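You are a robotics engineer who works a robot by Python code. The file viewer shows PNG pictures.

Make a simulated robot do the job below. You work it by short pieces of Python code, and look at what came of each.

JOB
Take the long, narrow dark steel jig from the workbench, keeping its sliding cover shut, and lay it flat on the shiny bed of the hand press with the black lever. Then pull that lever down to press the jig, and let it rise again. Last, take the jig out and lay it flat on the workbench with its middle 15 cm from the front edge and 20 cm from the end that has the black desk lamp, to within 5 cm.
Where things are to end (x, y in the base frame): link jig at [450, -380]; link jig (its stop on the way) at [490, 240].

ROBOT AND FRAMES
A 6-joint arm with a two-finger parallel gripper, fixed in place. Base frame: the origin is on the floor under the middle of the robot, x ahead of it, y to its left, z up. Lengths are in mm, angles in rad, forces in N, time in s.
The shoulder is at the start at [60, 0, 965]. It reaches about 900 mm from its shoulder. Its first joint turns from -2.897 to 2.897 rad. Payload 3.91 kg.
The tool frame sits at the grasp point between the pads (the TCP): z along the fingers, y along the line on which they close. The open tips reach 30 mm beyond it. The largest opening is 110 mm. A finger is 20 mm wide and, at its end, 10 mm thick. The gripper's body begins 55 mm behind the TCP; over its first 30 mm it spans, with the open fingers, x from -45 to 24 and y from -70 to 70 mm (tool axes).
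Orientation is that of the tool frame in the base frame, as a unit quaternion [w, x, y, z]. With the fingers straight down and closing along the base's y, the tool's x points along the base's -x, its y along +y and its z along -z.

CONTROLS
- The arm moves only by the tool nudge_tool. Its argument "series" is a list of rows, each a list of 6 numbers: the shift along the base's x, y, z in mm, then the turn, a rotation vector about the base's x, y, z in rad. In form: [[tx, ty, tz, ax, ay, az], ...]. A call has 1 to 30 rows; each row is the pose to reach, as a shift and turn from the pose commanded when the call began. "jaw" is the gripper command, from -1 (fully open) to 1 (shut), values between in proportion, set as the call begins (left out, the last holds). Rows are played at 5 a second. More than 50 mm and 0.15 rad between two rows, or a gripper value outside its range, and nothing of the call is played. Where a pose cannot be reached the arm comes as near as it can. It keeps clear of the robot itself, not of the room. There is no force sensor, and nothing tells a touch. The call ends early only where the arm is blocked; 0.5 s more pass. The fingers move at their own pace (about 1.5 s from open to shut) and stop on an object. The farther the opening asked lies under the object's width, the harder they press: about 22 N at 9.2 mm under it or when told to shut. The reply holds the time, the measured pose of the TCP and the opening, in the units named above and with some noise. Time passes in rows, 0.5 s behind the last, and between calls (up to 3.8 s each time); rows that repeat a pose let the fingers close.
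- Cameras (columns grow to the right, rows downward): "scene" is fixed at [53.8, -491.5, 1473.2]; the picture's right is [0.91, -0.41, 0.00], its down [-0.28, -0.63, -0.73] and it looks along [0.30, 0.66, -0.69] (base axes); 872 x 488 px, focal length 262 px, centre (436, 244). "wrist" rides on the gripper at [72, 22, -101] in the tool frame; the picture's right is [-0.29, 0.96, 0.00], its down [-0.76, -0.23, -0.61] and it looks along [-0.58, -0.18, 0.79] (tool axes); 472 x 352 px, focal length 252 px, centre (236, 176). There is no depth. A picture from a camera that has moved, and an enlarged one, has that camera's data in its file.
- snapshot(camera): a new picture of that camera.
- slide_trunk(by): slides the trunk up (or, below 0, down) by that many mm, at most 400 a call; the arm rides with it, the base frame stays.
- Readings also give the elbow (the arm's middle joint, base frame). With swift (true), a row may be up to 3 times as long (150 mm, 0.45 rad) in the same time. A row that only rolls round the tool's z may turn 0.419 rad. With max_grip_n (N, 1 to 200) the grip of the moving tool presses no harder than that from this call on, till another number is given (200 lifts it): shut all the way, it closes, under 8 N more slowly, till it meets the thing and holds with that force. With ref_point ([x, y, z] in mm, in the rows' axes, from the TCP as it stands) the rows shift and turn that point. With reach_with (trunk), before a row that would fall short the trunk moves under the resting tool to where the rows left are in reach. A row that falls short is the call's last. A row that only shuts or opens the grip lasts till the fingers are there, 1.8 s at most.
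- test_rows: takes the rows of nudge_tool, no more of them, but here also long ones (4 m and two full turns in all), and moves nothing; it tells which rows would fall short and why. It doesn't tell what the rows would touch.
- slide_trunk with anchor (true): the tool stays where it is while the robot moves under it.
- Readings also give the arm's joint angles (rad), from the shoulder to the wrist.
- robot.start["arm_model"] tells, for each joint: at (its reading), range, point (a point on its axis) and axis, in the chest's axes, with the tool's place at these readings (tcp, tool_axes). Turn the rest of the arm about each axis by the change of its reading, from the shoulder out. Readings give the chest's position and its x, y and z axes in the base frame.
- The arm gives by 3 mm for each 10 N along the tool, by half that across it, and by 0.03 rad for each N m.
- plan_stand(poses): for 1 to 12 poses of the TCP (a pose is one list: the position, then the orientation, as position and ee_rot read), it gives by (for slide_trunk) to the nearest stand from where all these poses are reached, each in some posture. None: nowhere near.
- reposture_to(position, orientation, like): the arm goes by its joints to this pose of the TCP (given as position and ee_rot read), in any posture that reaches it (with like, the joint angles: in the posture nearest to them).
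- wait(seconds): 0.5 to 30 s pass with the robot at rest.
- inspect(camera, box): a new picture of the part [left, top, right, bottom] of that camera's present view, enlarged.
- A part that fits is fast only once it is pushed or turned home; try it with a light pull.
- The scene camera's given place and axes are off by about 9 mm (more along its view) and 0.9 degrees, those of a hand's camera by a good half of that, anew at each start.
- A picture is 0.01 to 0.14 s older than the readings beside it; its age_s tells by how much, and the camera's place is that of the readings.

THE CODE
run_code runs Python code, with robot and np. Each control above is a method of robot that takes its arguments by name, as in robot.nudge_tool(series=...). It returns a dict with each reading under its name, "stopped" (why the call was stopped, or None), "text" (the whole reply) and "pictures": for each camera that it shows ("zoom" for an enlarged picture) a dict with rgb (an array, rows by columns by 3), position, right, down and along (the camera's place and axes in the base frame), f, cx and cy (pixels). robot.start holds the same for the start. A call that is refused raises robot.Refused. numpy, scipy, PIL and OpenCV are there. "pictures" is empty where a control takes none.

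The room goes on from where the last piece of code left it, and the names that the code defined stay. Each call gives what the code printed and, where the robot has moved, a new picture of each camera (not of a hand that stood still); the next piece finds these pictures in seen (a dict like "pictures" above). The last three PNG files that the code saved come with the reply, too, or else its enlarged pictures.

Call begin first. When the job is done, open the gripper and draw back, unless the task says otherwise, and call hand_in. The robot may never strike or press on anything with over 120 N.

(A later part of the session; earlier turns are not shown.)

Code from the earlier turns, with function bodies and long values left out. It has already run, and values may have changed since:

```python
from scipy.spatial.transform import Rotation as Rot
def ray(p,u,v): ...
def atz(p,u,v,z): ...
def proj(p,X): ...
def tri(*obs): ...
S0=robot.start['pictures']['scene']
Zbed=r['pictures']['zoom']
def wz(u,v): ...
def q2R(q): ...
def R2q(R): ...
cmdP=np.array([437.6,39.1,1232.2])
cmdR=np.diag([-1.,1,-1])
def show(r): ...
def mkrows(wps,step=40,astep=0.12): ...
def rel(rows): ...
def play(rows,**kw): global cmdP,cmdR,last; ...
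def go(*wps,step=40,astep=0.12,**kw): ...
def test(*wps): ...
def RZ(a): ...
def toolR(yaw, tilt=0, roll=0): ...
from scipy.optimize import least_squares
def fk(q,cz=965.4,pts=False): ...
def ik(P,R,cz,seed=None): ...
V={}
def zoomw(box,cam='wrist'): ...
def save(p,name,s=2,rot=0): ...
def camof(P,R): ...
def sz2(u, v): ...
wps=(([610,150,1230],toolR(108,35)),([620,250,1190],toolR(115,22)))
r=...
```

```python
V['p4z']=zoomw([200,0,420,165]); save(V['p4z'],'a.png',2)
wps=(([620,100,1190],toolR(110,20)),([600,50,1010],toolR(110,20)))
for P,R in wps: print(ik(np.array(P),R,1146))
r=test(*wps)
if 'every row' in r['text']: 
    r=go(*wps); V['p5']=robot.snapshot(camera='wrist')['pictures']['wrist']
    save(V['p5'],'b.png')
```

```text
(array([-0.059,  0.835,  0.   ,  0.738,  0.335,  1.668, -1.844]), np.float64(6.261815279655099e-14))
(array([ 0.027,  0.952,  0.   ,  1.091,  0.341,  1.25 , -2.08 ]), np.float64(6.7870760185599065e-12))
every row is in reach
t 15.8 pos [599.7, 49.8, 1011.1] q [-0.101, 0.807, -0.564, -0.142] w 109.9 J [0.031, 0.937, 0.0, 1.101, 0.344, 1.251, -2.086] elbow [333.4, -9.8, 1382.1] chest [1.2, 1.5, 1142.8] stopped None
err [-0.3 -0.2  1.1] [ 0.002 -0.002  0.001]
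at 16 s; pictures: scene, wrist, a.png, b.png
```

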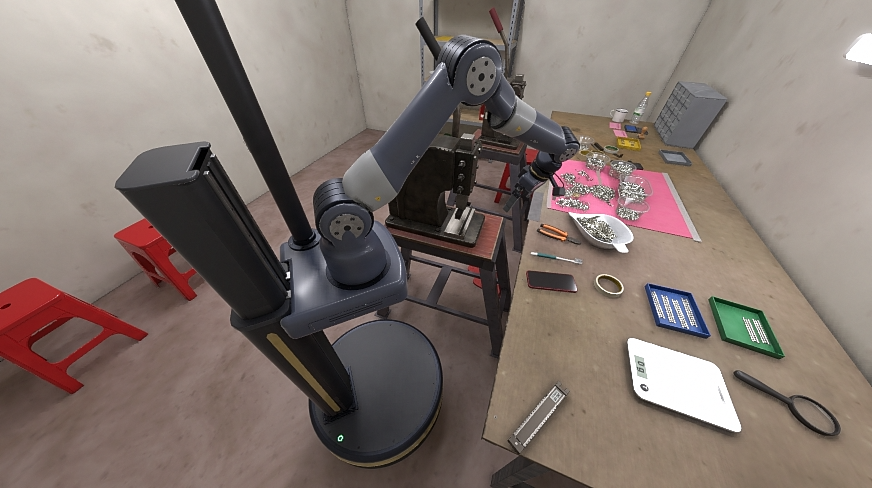

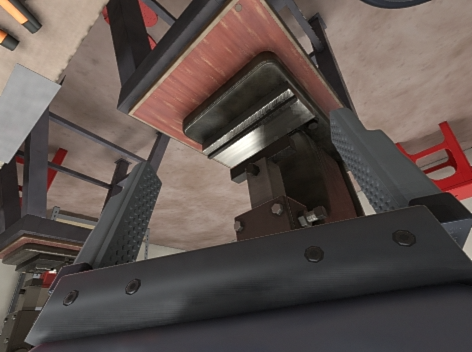

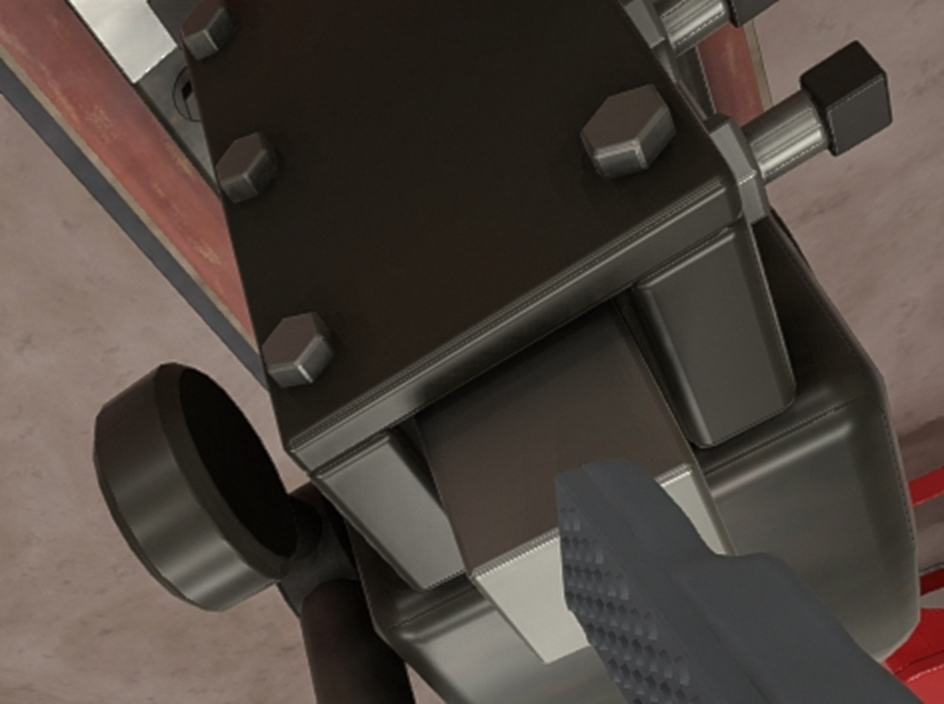

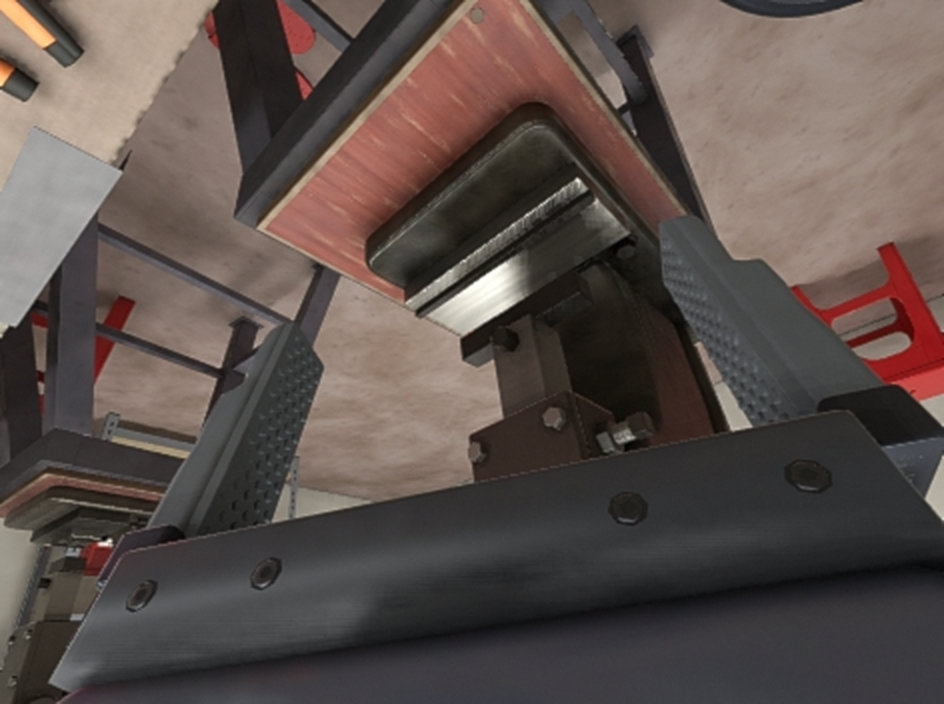

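```python
V['p5z']=zoomw([185,65,345,185]); save(V['p5z'],'a.png',2)
wps=(([450,20,1000],toolR(70,25)),([380,90,920],toolR(55,25)))
for P,R in wps: print(ik(np.array(P),R,1146))
r=test(*wps)
if 'every row' in r['text']: 
    r=go(*wps); V['p6']=robot.snapshot(camera='wrist')['pictures']['wrist']
    save(V['p6'],'b.png')
```

```text
(array([ 0.167,  0.59 ,  0.   ,  1.87 ,  0.681,  0.72 , -1.918]), np.float64(1.8099552726450803e-13))
(array([-0.072,  0.724,  0.   ,  2.172,  1.684,  0.336, -2.53 ]), np.float64(4.580247362726329e-15))
every row is in reach
t 18.9 pos [381.7, 90.5, 921.3] q [0.193, -0.451, 0.866, 0.1] w 109.9 J [-0.066, 0.707, 0.0, 2.176, 1.66, 0.34, -2.512] elbow [274.7, 14.4, 1439.2] chest [0.7, 1.5, 1142.5] stopped None
err [1.7 0.5 1.3] [ 0.001 -0.002  0.   ]
at 19 s; pictures: scene, wrist, a.png, b.png
```

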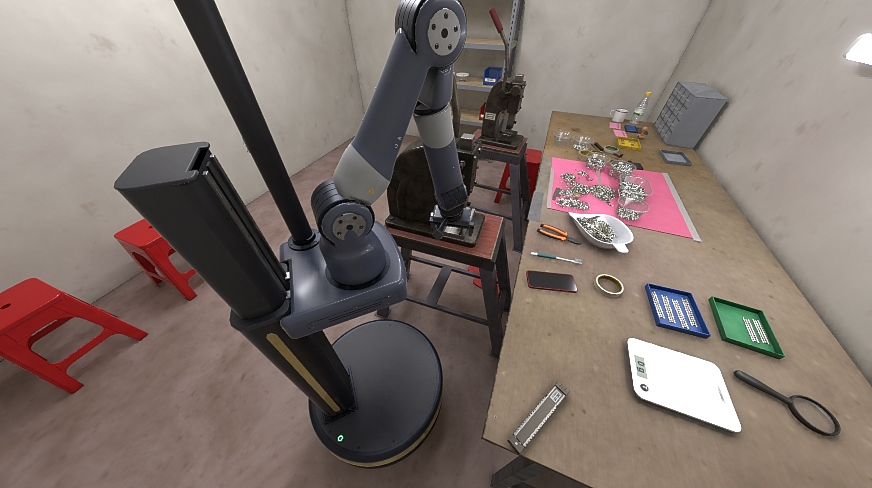

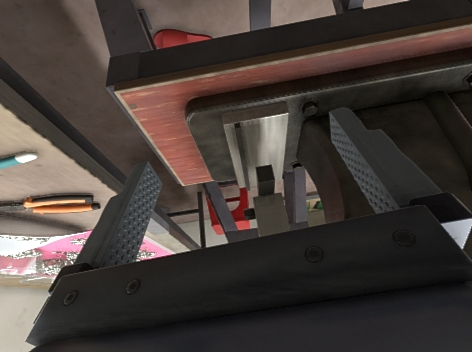

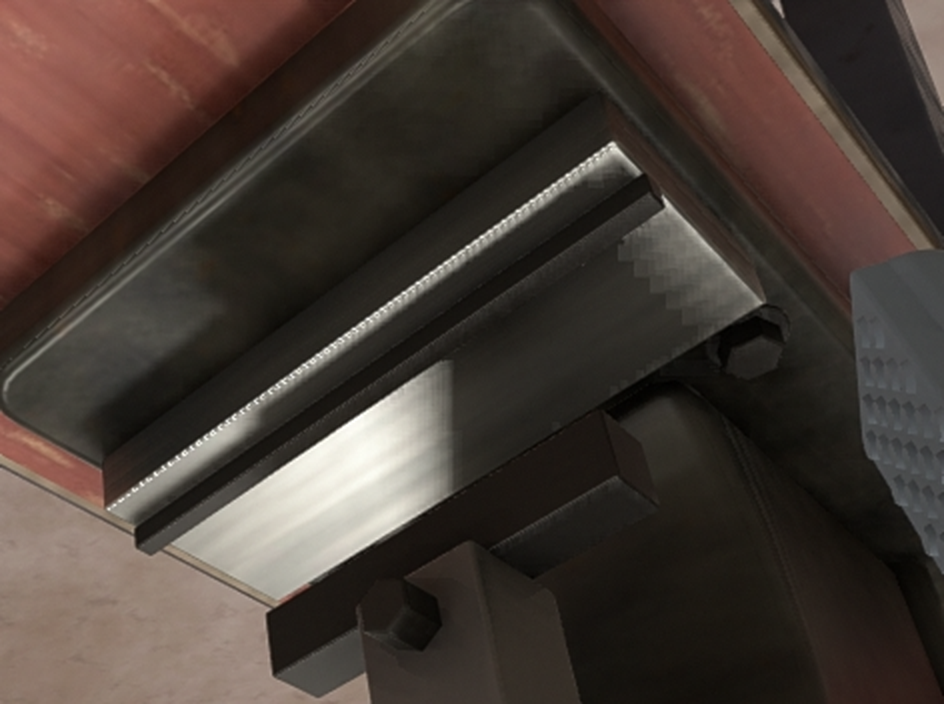

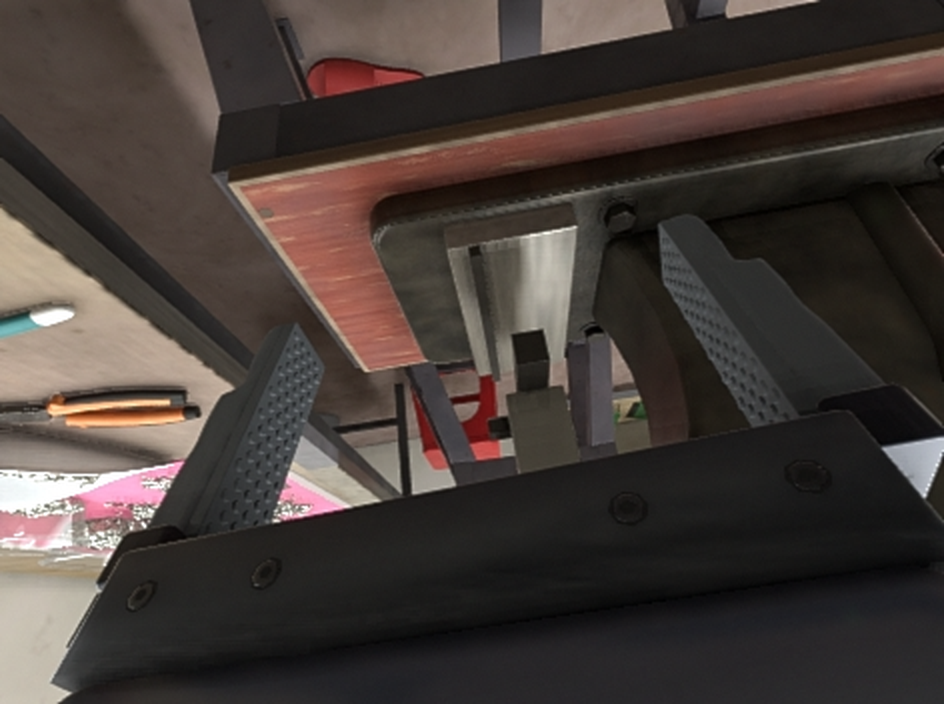

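```python
V['p6z']=zoomw([190,95,330,205]); save(V['p6z'],'a.png',2)
```

```text
at 19 s; pictures: a.png
```

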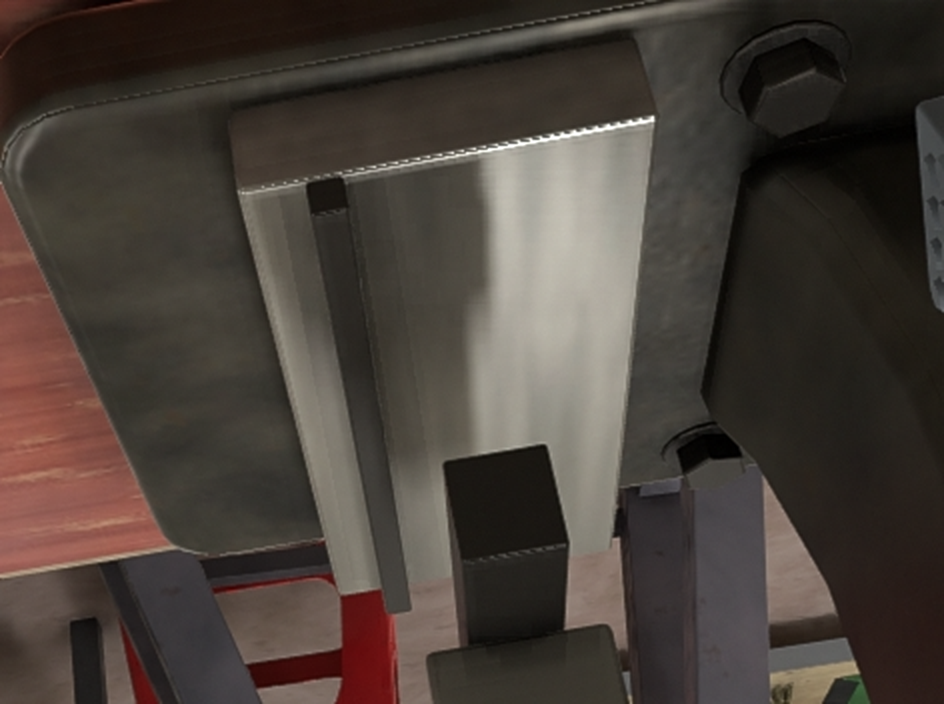

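```python
def T2(*o): return tri(*[(V[k],u/2,v/2) for k,u,v in o])
pts=dict(
 bedNF=T2(('p5z',612,143),('p6z',240,192)),
 bedNB=T2(('p5z',765,302),('p6z',655,118)),
 bedFF=T2(('p5z',106,510),('p6z',341,595)),
 bedFB=T2(('p5z',277,601),('p6z',611,548)),
 bedNFlow=T2(('p5z',600,95),('p6z',229,118)),
 fenceNtopF=T2(('p5z',651,193),('p6z',312,214)),
 fenceNtopB=T2(('p5z',663,206),('p6z',348,210)),
 fenceFtopF=T2(('p5z',137,547),('p6z',388,613)),
 fenceFtopB=T2(('p5z',151,555),('p6z',411,610)),
 punchNlowF=T2(('p5z',603,409),('p6z',444,463)),
 punchNtopF=T2(('p5z',619,476),('p6z',463,560)),
 punchNtopB=T2(('p5z',659,507),('p6z',568,544)),
 )
for k,v in pts.items(): print(k,v)
print(tri((V['p5z'],612/2,143/2),(V['p6z'],120,96),(Zbed,464,355)))
print(tri((V['p5z'],106/2,510/2),(V['p6z'],341/2,595/2),(Zbed,543,167)))
```

```text
bedNF (array([486.708, 181.246, 773.783]), [array([ 0.1, -0.9]), array([0.8, 0.9])])
bedNB (array([426.528, 237.157, 773.855]), [array([ 0. , -0.3]), array([0.3, 0.4])])
bedFF (array([621.004, 323.21 , 772.729]), [array([-0.2, -2.3]), array([1.6, 1.9])])
bedFB (array([561.493, 381.021, 771.002]), [array([-0.2, -1.6]), array([1.3, 1.6])])
bedNFlow (array([486.163, 180.358, 755.346]), [array([ 0.1, -1. ]), array([0.9, 0.9])])
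fenceNtopF (array([476.226, 189.646, 783.068]), [array([ 0.1, -0.7]), array([0.7, 0.7])])
fenceNtopB (array([471.576, 194.591, 782.856]), [array([0. , 0.1]), array([-0. , -0.1])])
fenceFtopF (array([611.465, 332.462, 781.154]), [array([-0.3, -2.3]), array([1.6, 2. ])])
fenceFtopB (array([606.918, 337.688, 780.909]), [array([-0.2, -2. ]), array([1.4, 1.8])])
punchNlowF (array([487.983, 227.896, 822.36 ]), [array([-0. , -0.7]), array([0.6, 0.7])])
punchNtopF (array([488.286, 228.744, 844.339]), [array([-0.1, -1.2]), array([1.1, 1.3])])
punchNtopB (array([473.558, 242.956, 844.097]), [array([-0. , -0.4]), array([0.4, 0.5])])
(array([484.196, 183.496, 770.662]), [array([ 2.4, -1.2]), array([ 8.4, -6.9]), array([ 8.1, -3.4])])
(array([619.33 , 325.281, 770.632]), [array([ 2.4, -2.8]), array([ 5.5, -1.6]), array([ 6.7, -2.9])])
at 19 s; pictures: none, as the robot has not moved
```

```python
O=np.array([524,280.6,0]);U=np.array([0.687,0.727,0]);A=np.array([0.727,-0.687,0]);Z=np.array([0,0,1.])
def pf(X): X=np.array(X)-O; return np.array([X@A,X@U,X[2]])
def fp(a,u,z): return O+a*A+u*U+z*Z
for n,X in dict(hend=[431.5,473.6,1422.1],hstart=[476.9,450.5,1340.8],boss=[429.9,290.7,1031.9],cw=[594.6,375.1,1056],bolt=[467.5,233.2,1052],target=[490,240,0]).items(): print(n,pf(X))
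wps=(([400,0,1000],toolR(30,10)),([400,-250,980],toolR(15,0)),([350,-435,900],toolR(15,-10)))
for P,R in wps: print(ik(np.array(P),R,1146),ik(np.array(P),R,1000))
r=test(*wps)
```

```text
hend [-199.839   76.763 1422.1  ]
hstart [-150.963   91.16  1340.8  ]
boss [ -75.349  -57.304 1031.9  ]
cw [ -13.595  117.204 1056.   ]
bolt [  -8.512  -73.275 1052.   ]
target [  3.174 -52.874   0.   ]
(array([ 0.056,  0.448,  0.   ,  2.044,  0.194,  0.512, -0.742]), np.float64(2.4261731765986806e-15)) (array([ 0.056,  0.123,  0.   ,  1.864,  0.112,  1.011, -0.632]), np.float64(1.3617315314206795e-14))
(array([ 0.633,  0.69 ,  0.   ,  1.677, -0.001,  0.775, -0.894]), np.float64(2.623410678854777e-13)) (array([ 0.632,  0.43 ,  0.   ,  1.542, -0.001,  1.17 , -0.894]), np.float64(3.497706766487125e-13))
(array([ 0.866,  0.972,  0.   ,  1.64 ,  1.853, -0.307, -3.002]), np.float64(0.5407567415069723)) (array([ 0.822,  0.643,  0.   ,  1.748,  1.9  , -0.43 , -3.002]), np.float64(0.7437319624485357))
every row is in reach
at 19 s; pictures: scene, wrist
```

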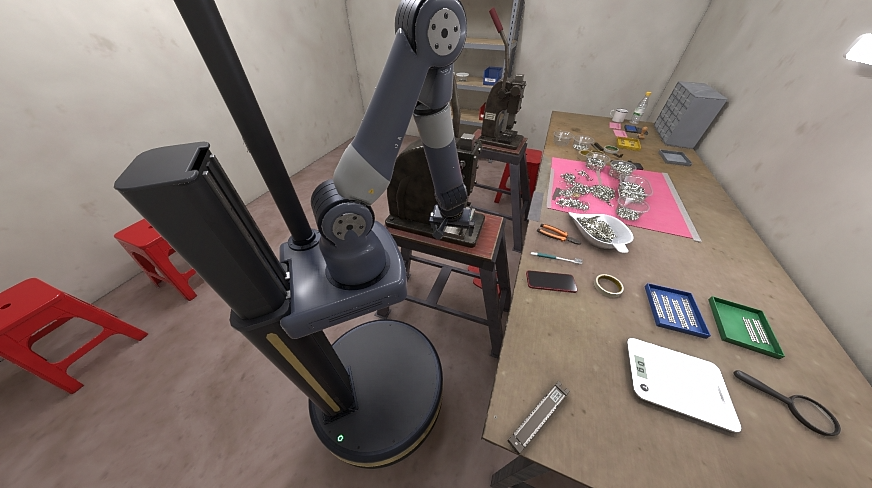

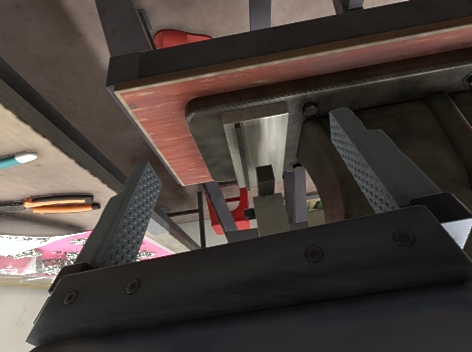

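```python
go(([400,0,1000],toolR(30,10)))
r=robot.slide_trunk(by=-170,anchor=True);last=r;show(r)
go(([400,-250,980],toolR(15,0)),([320,-440,880],toolR(15,-10)))
V['j1']=robot.snapshot(camera='wrist')['pictures']['wrist'];save(V['j1'],'a.png')
```

```text
t 20.9 pos [399.4, -0.5, 999.8] q [0.084, -0.257, 0.962, 0.023] w 109.9 J [0.065, 0.436, 0.0, 2.044, 0.197, 0.525, -0.752] elbow [187.0, -7.7, 1483.7] chest [0.5, 1.4, 1142.5] stopped None
err [-0.6 -0.5 -0.2] [ 0.001  0.001 -0.001]
t 23.9 pos [399.2, 0.1, 1000.8] q [0.084, -0.257, 0.962, 0.023] w 109.9 J [0.063, 0.086, 0.0, 1.819, 0.11, 1.096, -0.63] elbow [62.4, -1.2, 1339.8] chest [0.6, -0.1, 974.5] stopped None
t 27.6 pos [319.6, -441.0, 879.9] q [-0.085, -0.129, 0.988, -0.013] w 109.9 J [0.974, 0.771, 0.0, 1.251, -0.176, 1.176, -1.162] elbow [190.2, -192.9, 1258.2] chest [0.4, -0.7, 975.4] stopped None
err [-0.4 -1.  -0.1] [-0.003 -0.003 -0.002]
at 28 s; pictures: scene, wrist, a.png
```

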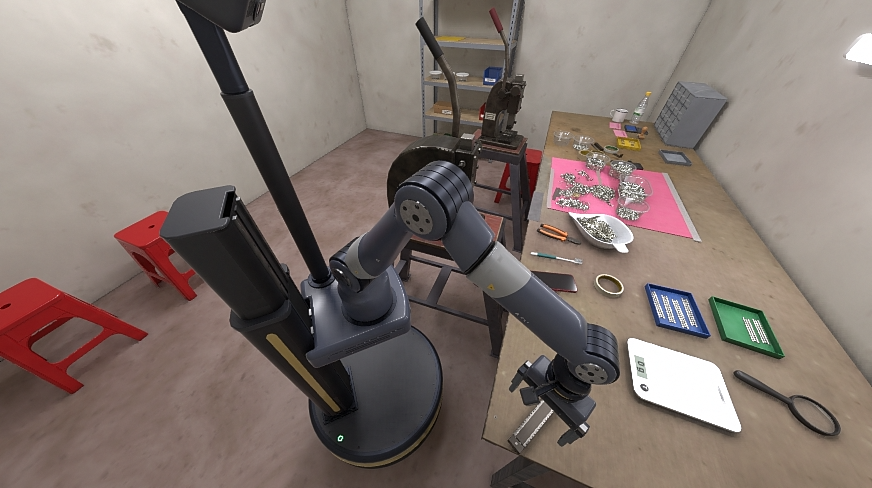

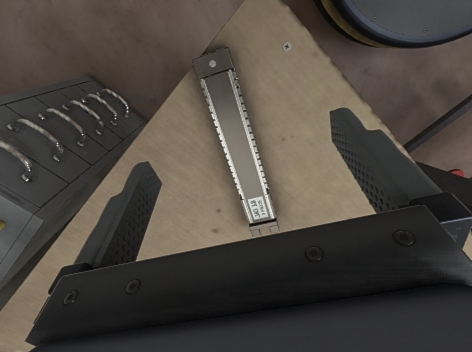

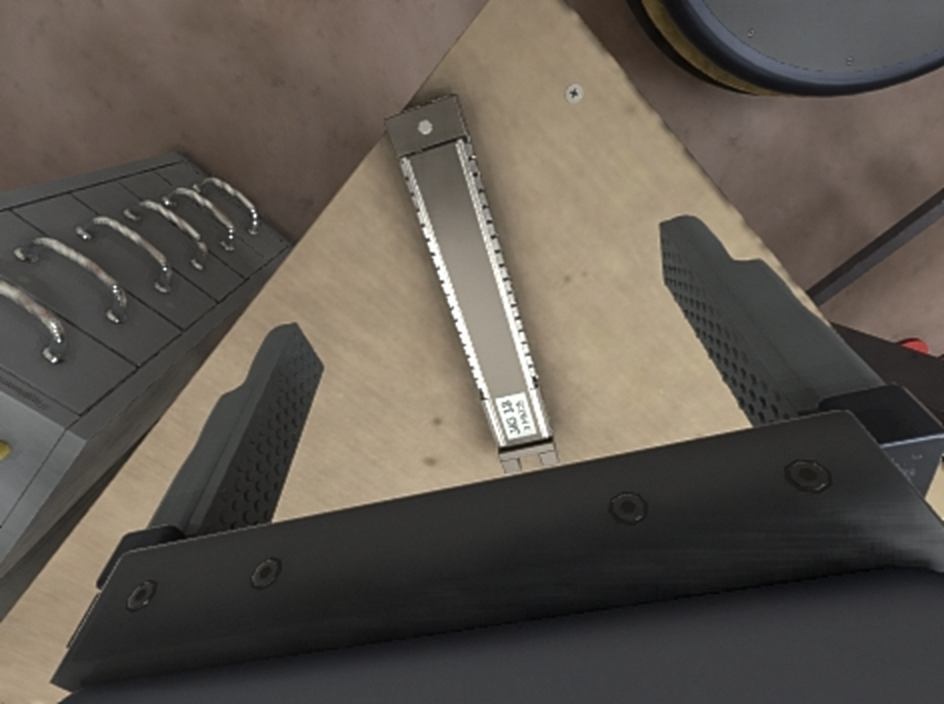

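```python
V['j1a']=zoomw([170,35,280,125]);save(V['j1a'],'a.png')
V['j1b']=zoomw([210,165,310,240]);save(V['j1b'],'b.png')
wps=(([335,-380,830],toolR(-60,15)),)
r=test(*wps)
if 'every row' in r['text']: 
    r=go(([335,-390,880],toolR(-60,15)),*wps); V['j2']=robot.snapshot(camera='wrist')['pictures']['wrist']
    save(V['j2'],'c.png')
```

```text
every row is in reach
t 31.0 pos [335.4, -381.3, 830.5] q [0.112, 0.495, 0.859, -0.065] w 109.9 J [0.934, 0.651, 0.0, 1.686, -0.058, 0.545, 0.155] elbow [177.4, -160.2, 1284.1] chest [0.3, -0.5, 975.4] stopped None
err [ 0.4 -1.3  0.5] [0.001 0.002 0.002]
at 31 s; pictures: scene, wrist, a.png, b.png, c.png
```

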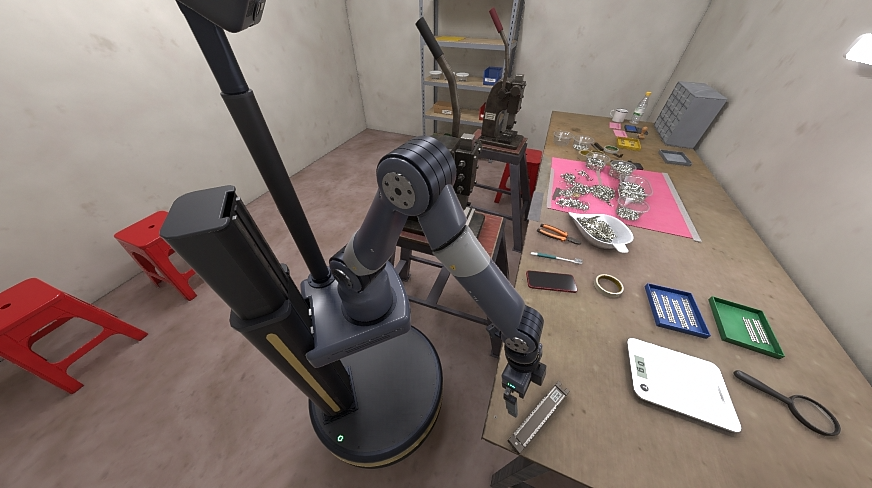

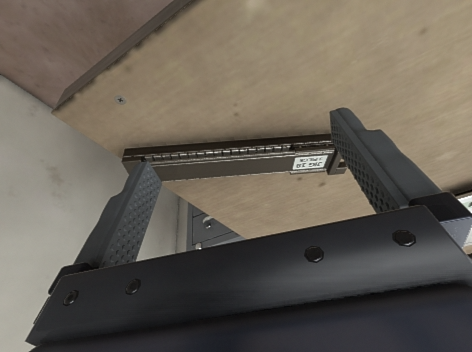

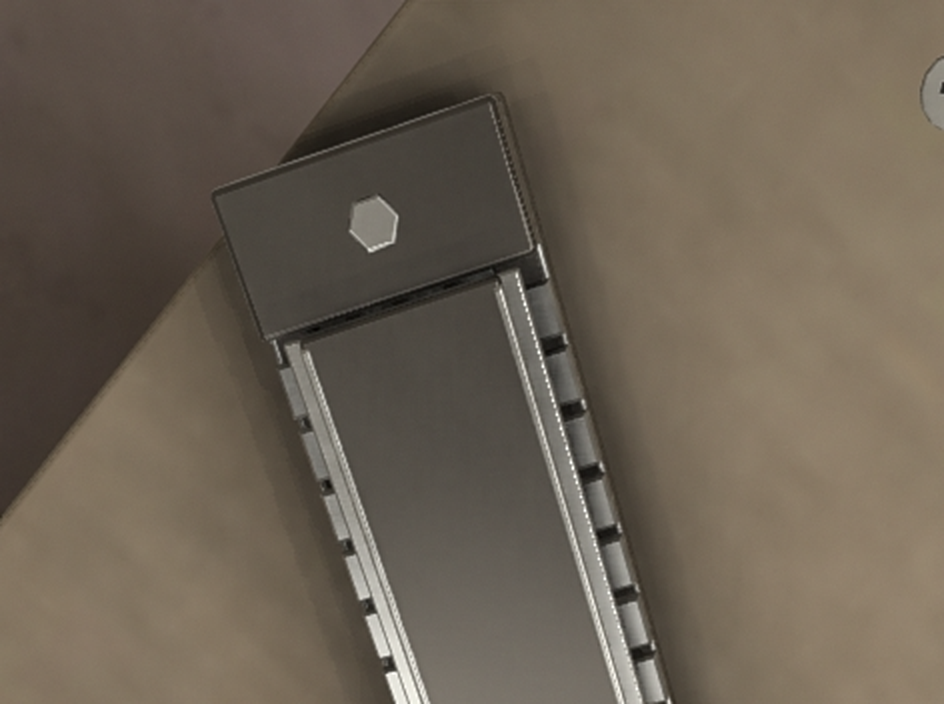

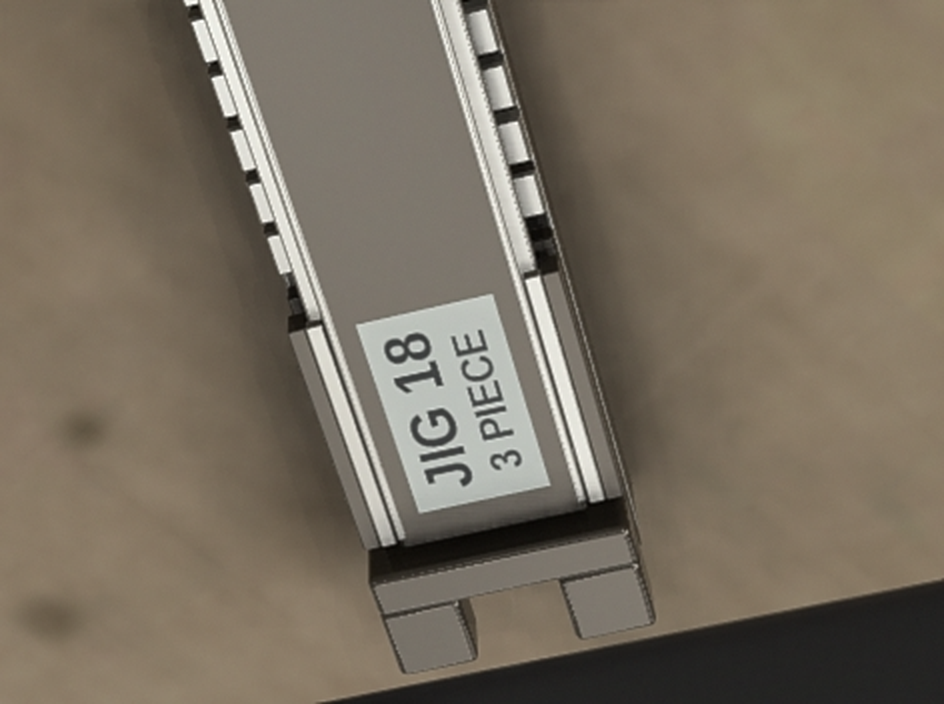

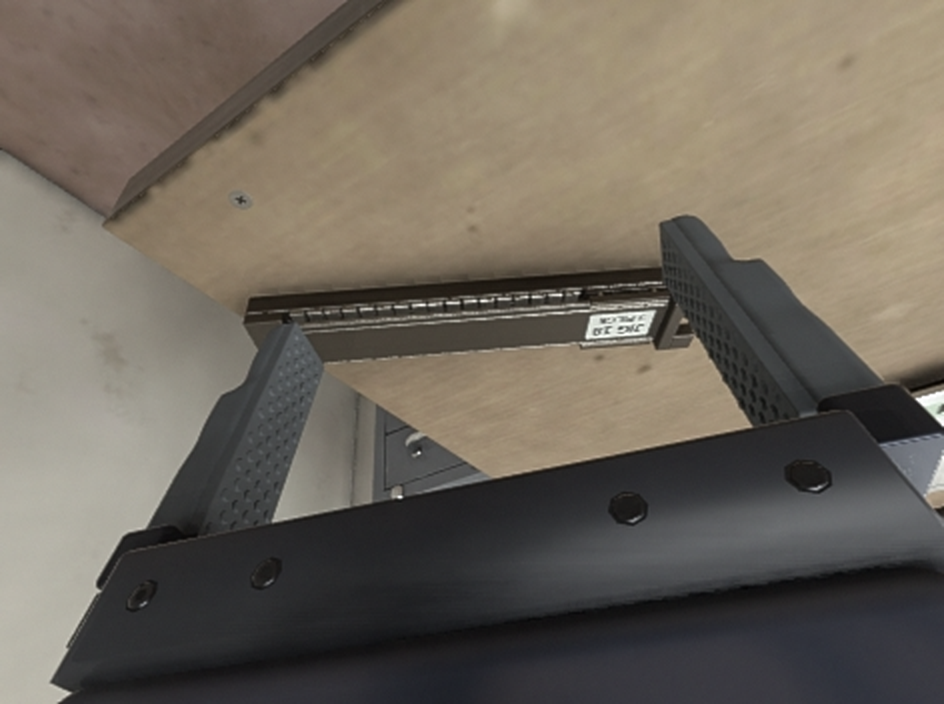

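```python
V['j2a']=zoomw([105,120,205,195]);save(V['j2a'],'a.png')
V['j2b']=zoomw([265,115,365,190]);save(V['j2b'],'b.png')
```

```text
at 31 s; pictures: a.png, b.png
```

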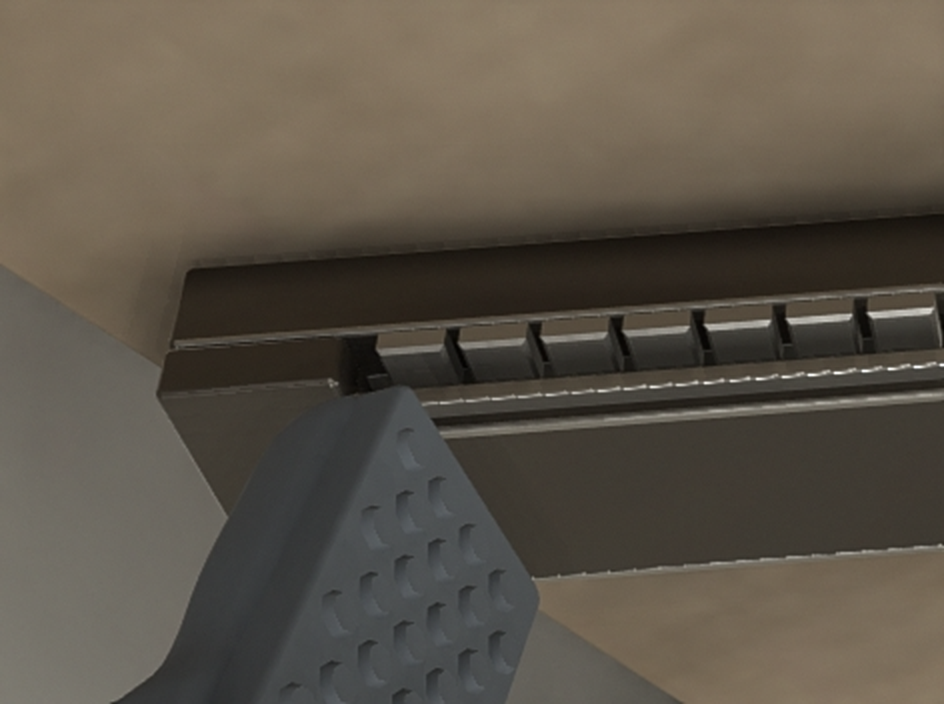

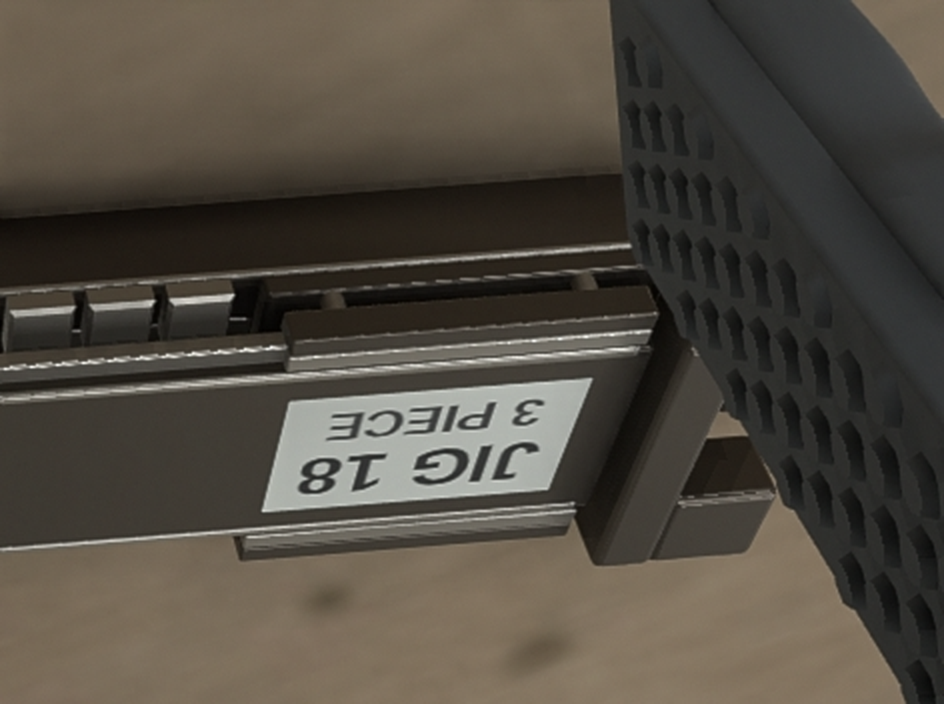

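```python
def T(*o): return tri(*[(V[k],u/2,v/2) for k,u,v in o])
J=dict(
 endblock_topL=T(('j1a',497,96),('j2a',160,398)),
 endblock_topL2=T(('j1a',532,250),('j2a',338,383)),
 lab1=T(('j1b',493,294),('j2b',289,402)),
 lab2=T(('j1b',550,485),('j2b',592,378)),
 lab3=T(('j1b',357,324),('j2b',262,511)),
 lab4=T(('j1b',418,512),('j2b',550,489)),
 tab=T(('j1b',372,584),('j2b',597,564)),
 prong=T(('j1b',405,672),('j2b',745,552)),
 screw=T(('j1',573,93),('j2',240,200)),
)
for k,v in J.items(): print(k,v)
zt=J['endblock_topL'][0][2]
for u,v in [(497,96),(213,193),(265,340),(532,250)]: print(atz(V['j1a'],u/2,v/2,zt))
zp=J['prong'][0][2]
for u,v in [(405,672),(654,623)]: print(atz(V['j1b'],u/2,v/2,zp))
zb=J['screw'][0][2]
print('bottom edge',atz(V['j2a'],188/2,270/2,zb),atz(V['j2b'],620/2,174/2,zb))
```

```text
endblock_topL (array([ 264.31 , -452.697,  772.069]), [array([-0.2,  0.8]), array([-0.9, -0.3])])
endblock_topL2 (array([ 278.523, -449.76 ,  771.   ]), [array([-0.1,  0.2]), array([-0.3, -0.1])])
lab1 (array([ 400.882, -423.741,  773.355]), [array([-0. ,  0.2]), array([-0.2, -0.1])])
lab2 (array([ 427.024, -416.749,  772.925]), [array([0. , 0.5]), array([-0.6, -0.3])])
lab3 (array([ 404.998, -438.582,  773.057]), [array([-0.,  0.]), array([-0.,  0.])])
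lab4 (array([ 431.353, -431.75 ,  772.566]), [array([0. , 0.7]), array([-0.8, -0.3])])
tab (array([ 438.309, -437.095,  776.65 ]), [array([-0.1, -0.4]), array([0.4, 0.3])])
prong (array([ 451.843, -433.248,  776.5  ]), [array([0. , 0.5]), array([-0.6, -0.2])])
screw (array([ 265.012, -405.551,  756.192]), [array([ 0.1, -0.4]), array([0.4, 0.1])])
[ 264.171 -452.657  772.069]
[ 272.166 -482.225  772.069]
[ 286.417 -478.275  772.069]
[ 278.39  -449.676  772.069]
[ 451.682 -433.265  776.5  ]
[ 443.854 -404.502  776.5  ]
bottom edge [ 263.611 -453.777  756.192] [ 430.173 -407.291  756.192]
at 31 s; pictures: none, as the robot has not moved
```

```python
E=np.array([0.9655,0.2605,0]);N=np.array([-0.2605,0.9655,0]);JC=np.array([358,-443.2,0])
Rg=toolR(-164.9,20)
P=JC+E*85+Z*850
print(ik(P,Rg,975,seed=[0.9,0.7,0,1.4,0,1.2,2]))
wps=(([360,-390,890],toolR(-70,5)),([430,-420,880],toolR(-130,5)),(P,toolR(-164.9,10)))
r=test(*wps)
if 'every row' in r['text']: 
    r=go(*wps); V['j3']=robot.snapshot(camera='wrist')['pictures']['wrist']
    save(V['j3'],'c.png')
```

```text
(array([ 0.732,  1.034,  0.   ,  0.89 , -0.295,  1.42 ,  2.221]), np.float64(1.2924217064705456e-11))
every row is in reach
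t 35.2 pos [439.9, -423.1, 851.1] q [0.013, 0.988, 0.13, -0.087] w 109.9 J [0.784, 0.972, 0.0, 0.981, -0.157, 1.278, 2.149] elbow [259.4, -199.5, 1205.6] chest [0.7, -0.7, 975.4] stopped None
err [-0.168 -2.043  1.1  ] [-0.003  0.001 -0.002]
at 35 s; pictures: scene, wrist, c.png
```

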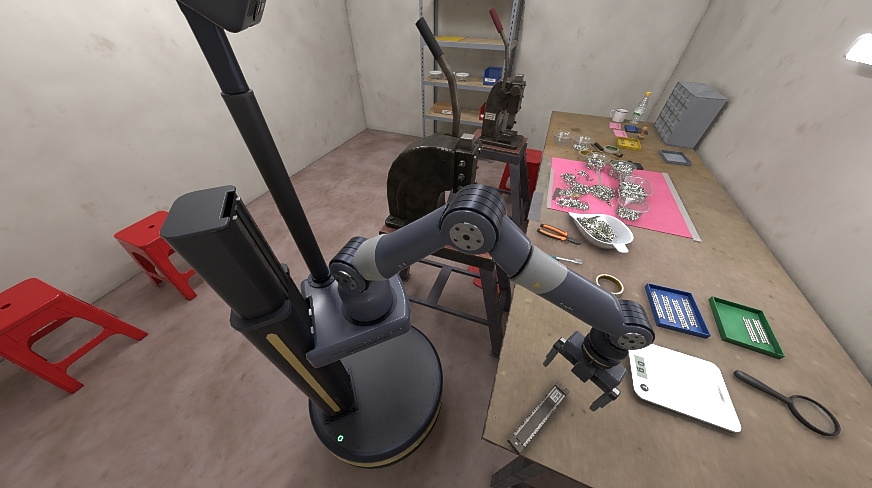

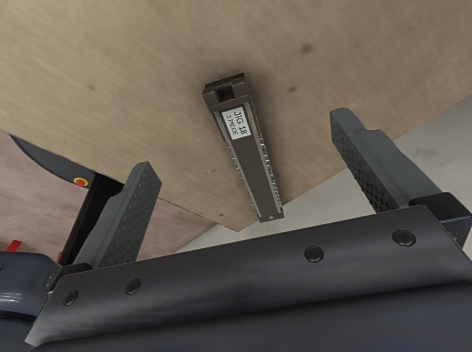

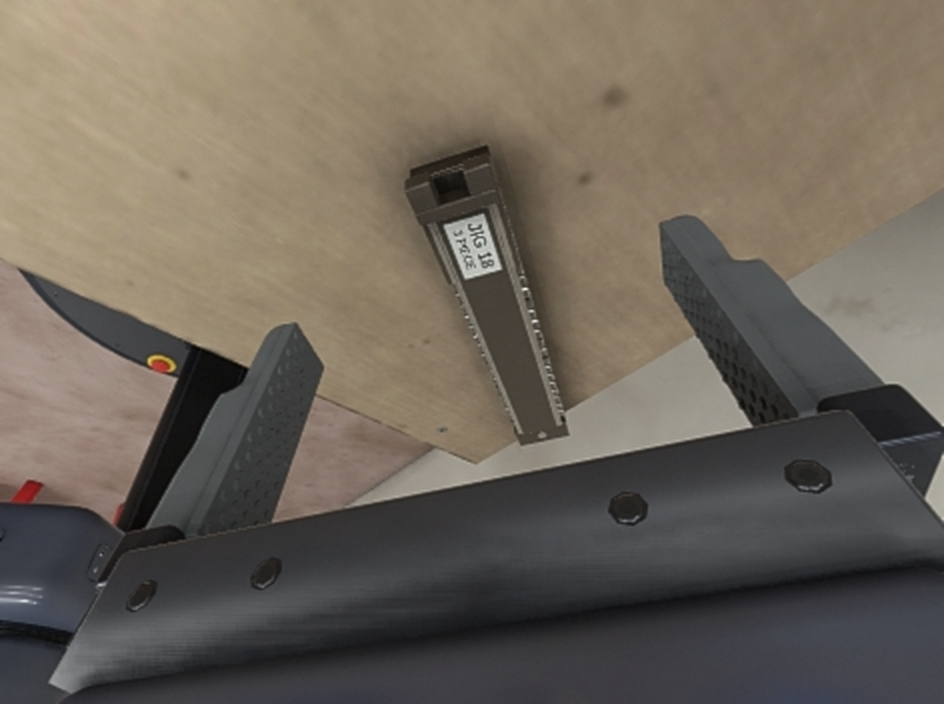

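```python
V['j3a']=zoomw([175,60,295,150]);save(V['j3a'],'a.png')
V['j3b']=zoomw([205,165,305,240]);save(V['j3b'],'b.png')
```

```text
at 35 s; pictures: a.png, b.png
```

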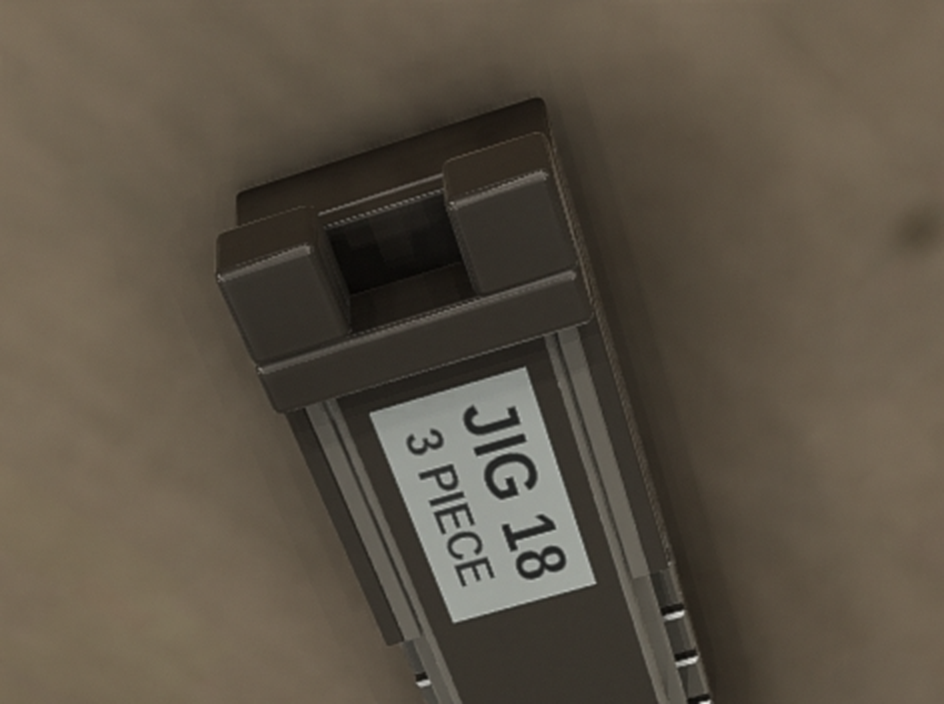

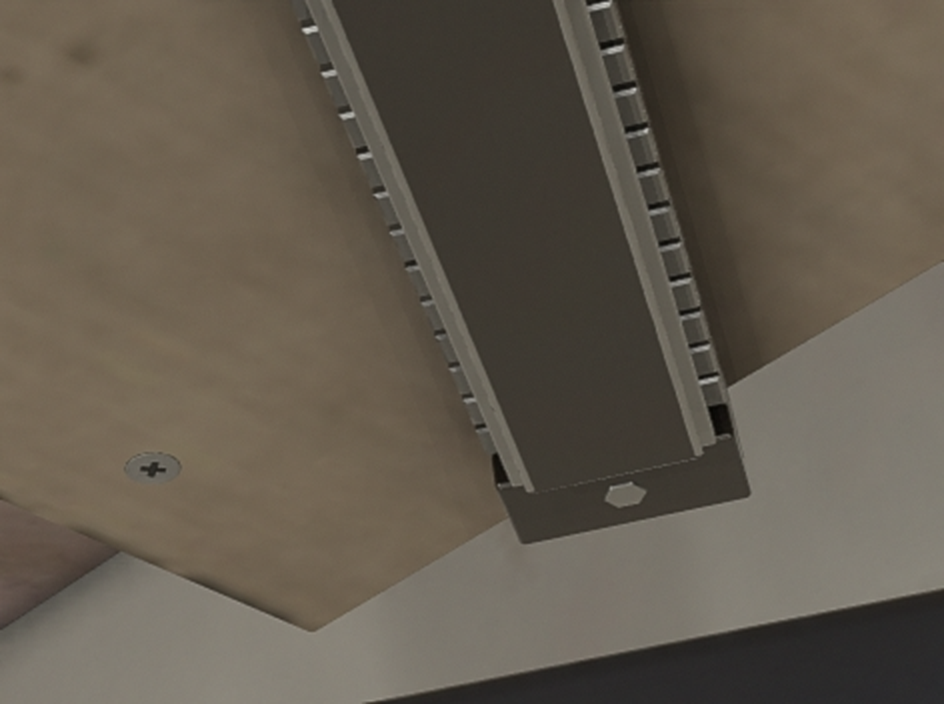

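```python
OBS=dict(
 e1=[('j1a',497,96),('j2a',160,398),('j3b',523,543)],
 e2=[('j1a',213,193),('j3b',750,496)],
 hexb=[('j1a',374,222),('j3b',625,495)],
 lab1=[('j1b',493,294),('j2b',289,402),('j3a',454,623)],
 lab2=[('j1b',550,485),('j2b',592,378),('j3a',369,412)],
 lab3=[('j1b',357,324),('j2b',262,511),('j3a',596,583)],
 lab4=[('j1b',418,512),('j2b',550,489),('j3a',525,366)],
 tab=[('j1b',372,584),('j2b',597,564),('j3a',591,320)],
 prong=[('j1b',405,672),('j2b',745,552),('j3a',549,174)],
 prong2=[('j1b',654,623),('j3a',219,278)],
 screw=[('j1',573,93),('j2',240,200),('j3b',153,468)],
 corner=[('j2',104,224),('j3b',313,631)],
 bedNF=[('p5z',612,143),('p6z',240,192)],
 bedNB=[('p5z',765,302),('p6z',655,118)],
 bedFF=[('p5z',106,510),('p6z',341,595)],
 bedFB=[('p5z',277,601),('p6z',611,548)],
 fenceNF=[('p5z',651,193),('p6z',312,214)],
 fenceNB=[('p5z',663,206),('p6z',348,210)],
 fenceFF=[('p5z',137,547),('p6z',388,613)],
 fenceFB=[('p5z',151,555),('p6z',411,610)],
 punchL=[('p5z',603,409),('p6z',444,463)],
 punchF=[('p5z',619,476),('p6z',463,560)],
 punchB=[('p5z',659,507),('p6z',568,544)],
 ramtop=[('p1z',305/.75,443/.75),('p3',420,57),('p4z',474,577)],
)
def corr(p,x):
    M=np.array([p['right'],p['down'],p['along']]).T
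    M2=M@Rot.from_rotvec(x[3:6]).as_matrix()
    return dict(position=p['position']+M@x[:3],right=M2[:,0],down=M2[:,1],along=M2[:,2],f=p['f'],cx=p['cx'],cy=p['cy'])
def resid(x,verbose=False):
    out=[]
    for k,o in OBS.items():
        ob=[(corr(V[n],x),u/2,v/2) for n,u,v in o]
        X,_=tri(*ob)
        e=[(proj(p,X)-[u,v])/p['f']/0.003 for p,u,v in ob]
        out+=list(np.ravel(e))
        if verbose: print(k,X,np.round(np.ravel(e),1))
    return np.r_[out,x[:3]/4,x[3:]/0.008]
print(np.sum(resid(np.zeros(6))**2))
s=least_squares(resid,np.zeros(6),x_scale=[1,1,1,.003,.003,.003],loss='soft_l1');XC=s.x;print(XC*[1,1,1,1000,1000,1000],np.sum(s.fun**2),np.sqrt(np.diag(np.linalg.inv(s.jac.T@s.jac))))
_=resid(XC,True)
```

```text
39.091178574926076
[-2.752 -0.72  -5.103 -1.86   9.116  7.862] 17.799192839453383 [0.911 1.434 1.917 0.003 0.004 0.005]
e1 [ 261.624 -453.333  769.982] [-0.6 -0.   0.3 -0.3 -0.3  0.2]
e2 [ 269.769 -483.33   770.095] [-0.1 -0.  -0.  -0. ]
hexb [ 273.016 -466.415  770.702] [-0. -0.  0. -0.]
lab1 [ 401.143 -423.407  773.598] [ 0.4 -0.1 -0.3  0.5  0.  -0.4]
lab2 [ 427.867 -416.19   773.401] [ 0.6  0.1 -0.6  0.3  0.3 -0.5]
lab3 [ 405.251 -438.628  773.369] [ 0.3  0.  -0.5  0.5 -0.2 -0.5]
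lab4 [ 432.002 -431.48   773.287] [ 0.6  0.3 -0.9  0.4  0.1 -0.6]
tab [ 439.09  -437.132  777.457] [ 0.4  0.  -0.7  0.6 -0.3 -0.8]
prong [ 453.234 -433.311  777.106] [ 0.3  0.4 -1.   0.2 -0.2 -0.6]
prong2 [ 445.001 -403.9    777.326] [ 0.4  0.   0.6 -0.1]
screw [ 262.548 -404.351  754.429] [ 0.2 -0.7  1.  -0.1  0.1  0.2]
corner [ 213.949 -425.287  752.689] [-0.3  0.4 -0.2 -0.2]
bedNF [484.248 179.59  774.447] [ 0.  -0.1  0.1  0.1]
bedNB [423.41  235.567 775.551] [ 0.   0.1 -0.  -0. ]
bedFF [619.425 323.141 773.182] [-0.  -0.3  0.2  0.3]
bedFB [559.171 381.142 772.342] [ 0.  -0.1  0.1  0.1]
fenceNF [473.738 187.976 783.941] [ 0.  -0.1  0.1  0.1]
fenceNB [469.029 192.927 783.819] [ 0.   0.3 -0.2 -0.2]
fenceFF [609.867 332.418 781.791] [-0.  -0.4  0.3  0.3]
fenceFB [605.255 337.658 781.624] [-0.  -0.2  0.2  0.2]
punchL [485.956 226.552 823.554] [ 0.  -0.1  0.1  0.1]
punchF [486.503 227.387 845.669] [-0.  -0.4  0.4  0.4]
punchB [471.583 241.658 845.655] [ 0.  -0.1  0.1  0.1]
ramtop [ 548.451  284.333 1133.028] [-0.3  0.2  0.5 -0.6 -0.   0.3]
at 35 s; pictures: none, as the robot has not moved
```

```python
JC=np.array([357.4,-443.45,0]);hd=15.15;E=RZ(hd)[:,0];N=RZ(hd)[:,1]
Rg=toolR(hd-180,20)
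Pg=JC+E*67.3+Z*788.6
def jawfor(w): return 1-2*w/110
def settle(n=2,**kw):
    return play([(cmdP.copy(),cmdR.copy())]*n,**kw)
go((Pg-Rg[:,2]*45,Rg),jaw=jawfor(52))
go((Pg+Z*8,Rg),step=12)
V['j4']=robot.snapshot(camera='wrist')['pictures']['wrist']
V['j4z']=zoomw([160,70,360,220]);save(V['j4z'],'a.png')
zs=zoomw([510,350,620,440],'scene');save(zs,'b.png',1)
```

```text
t 36.5 pos [436.7, -423.5, 831.3] q [0.024, 0.976, 0.129, -0.172] w 52.0 J [0.74, 1.056, 0.0, 0.908, -0.298, 1.377, 2.229] elbow [282.9, -204.4, 1182.2] chest [0.8, -0.7, 975.4] stopped None
err [-0.517 -1.661  0.414] [-0.002 -0.001 -0.001]
t 37.7 pos [421.6, -426.6, 797.3] q [0.024, 0.976, 0.128, -0.172] w 52.0 J [0.761, 1.084, 0.0, 0.97, -0.311, 1.286, 2.238] elbow [281.6, -214.3, 1172.8] chest [0.8, -0.7, 975.4] stopped None
err [-0.761 -0.739  0.7  ] [-0.003 -0.001 -0.003]
at 38 s; pictures: scene, wrist, a.png, b.png
```

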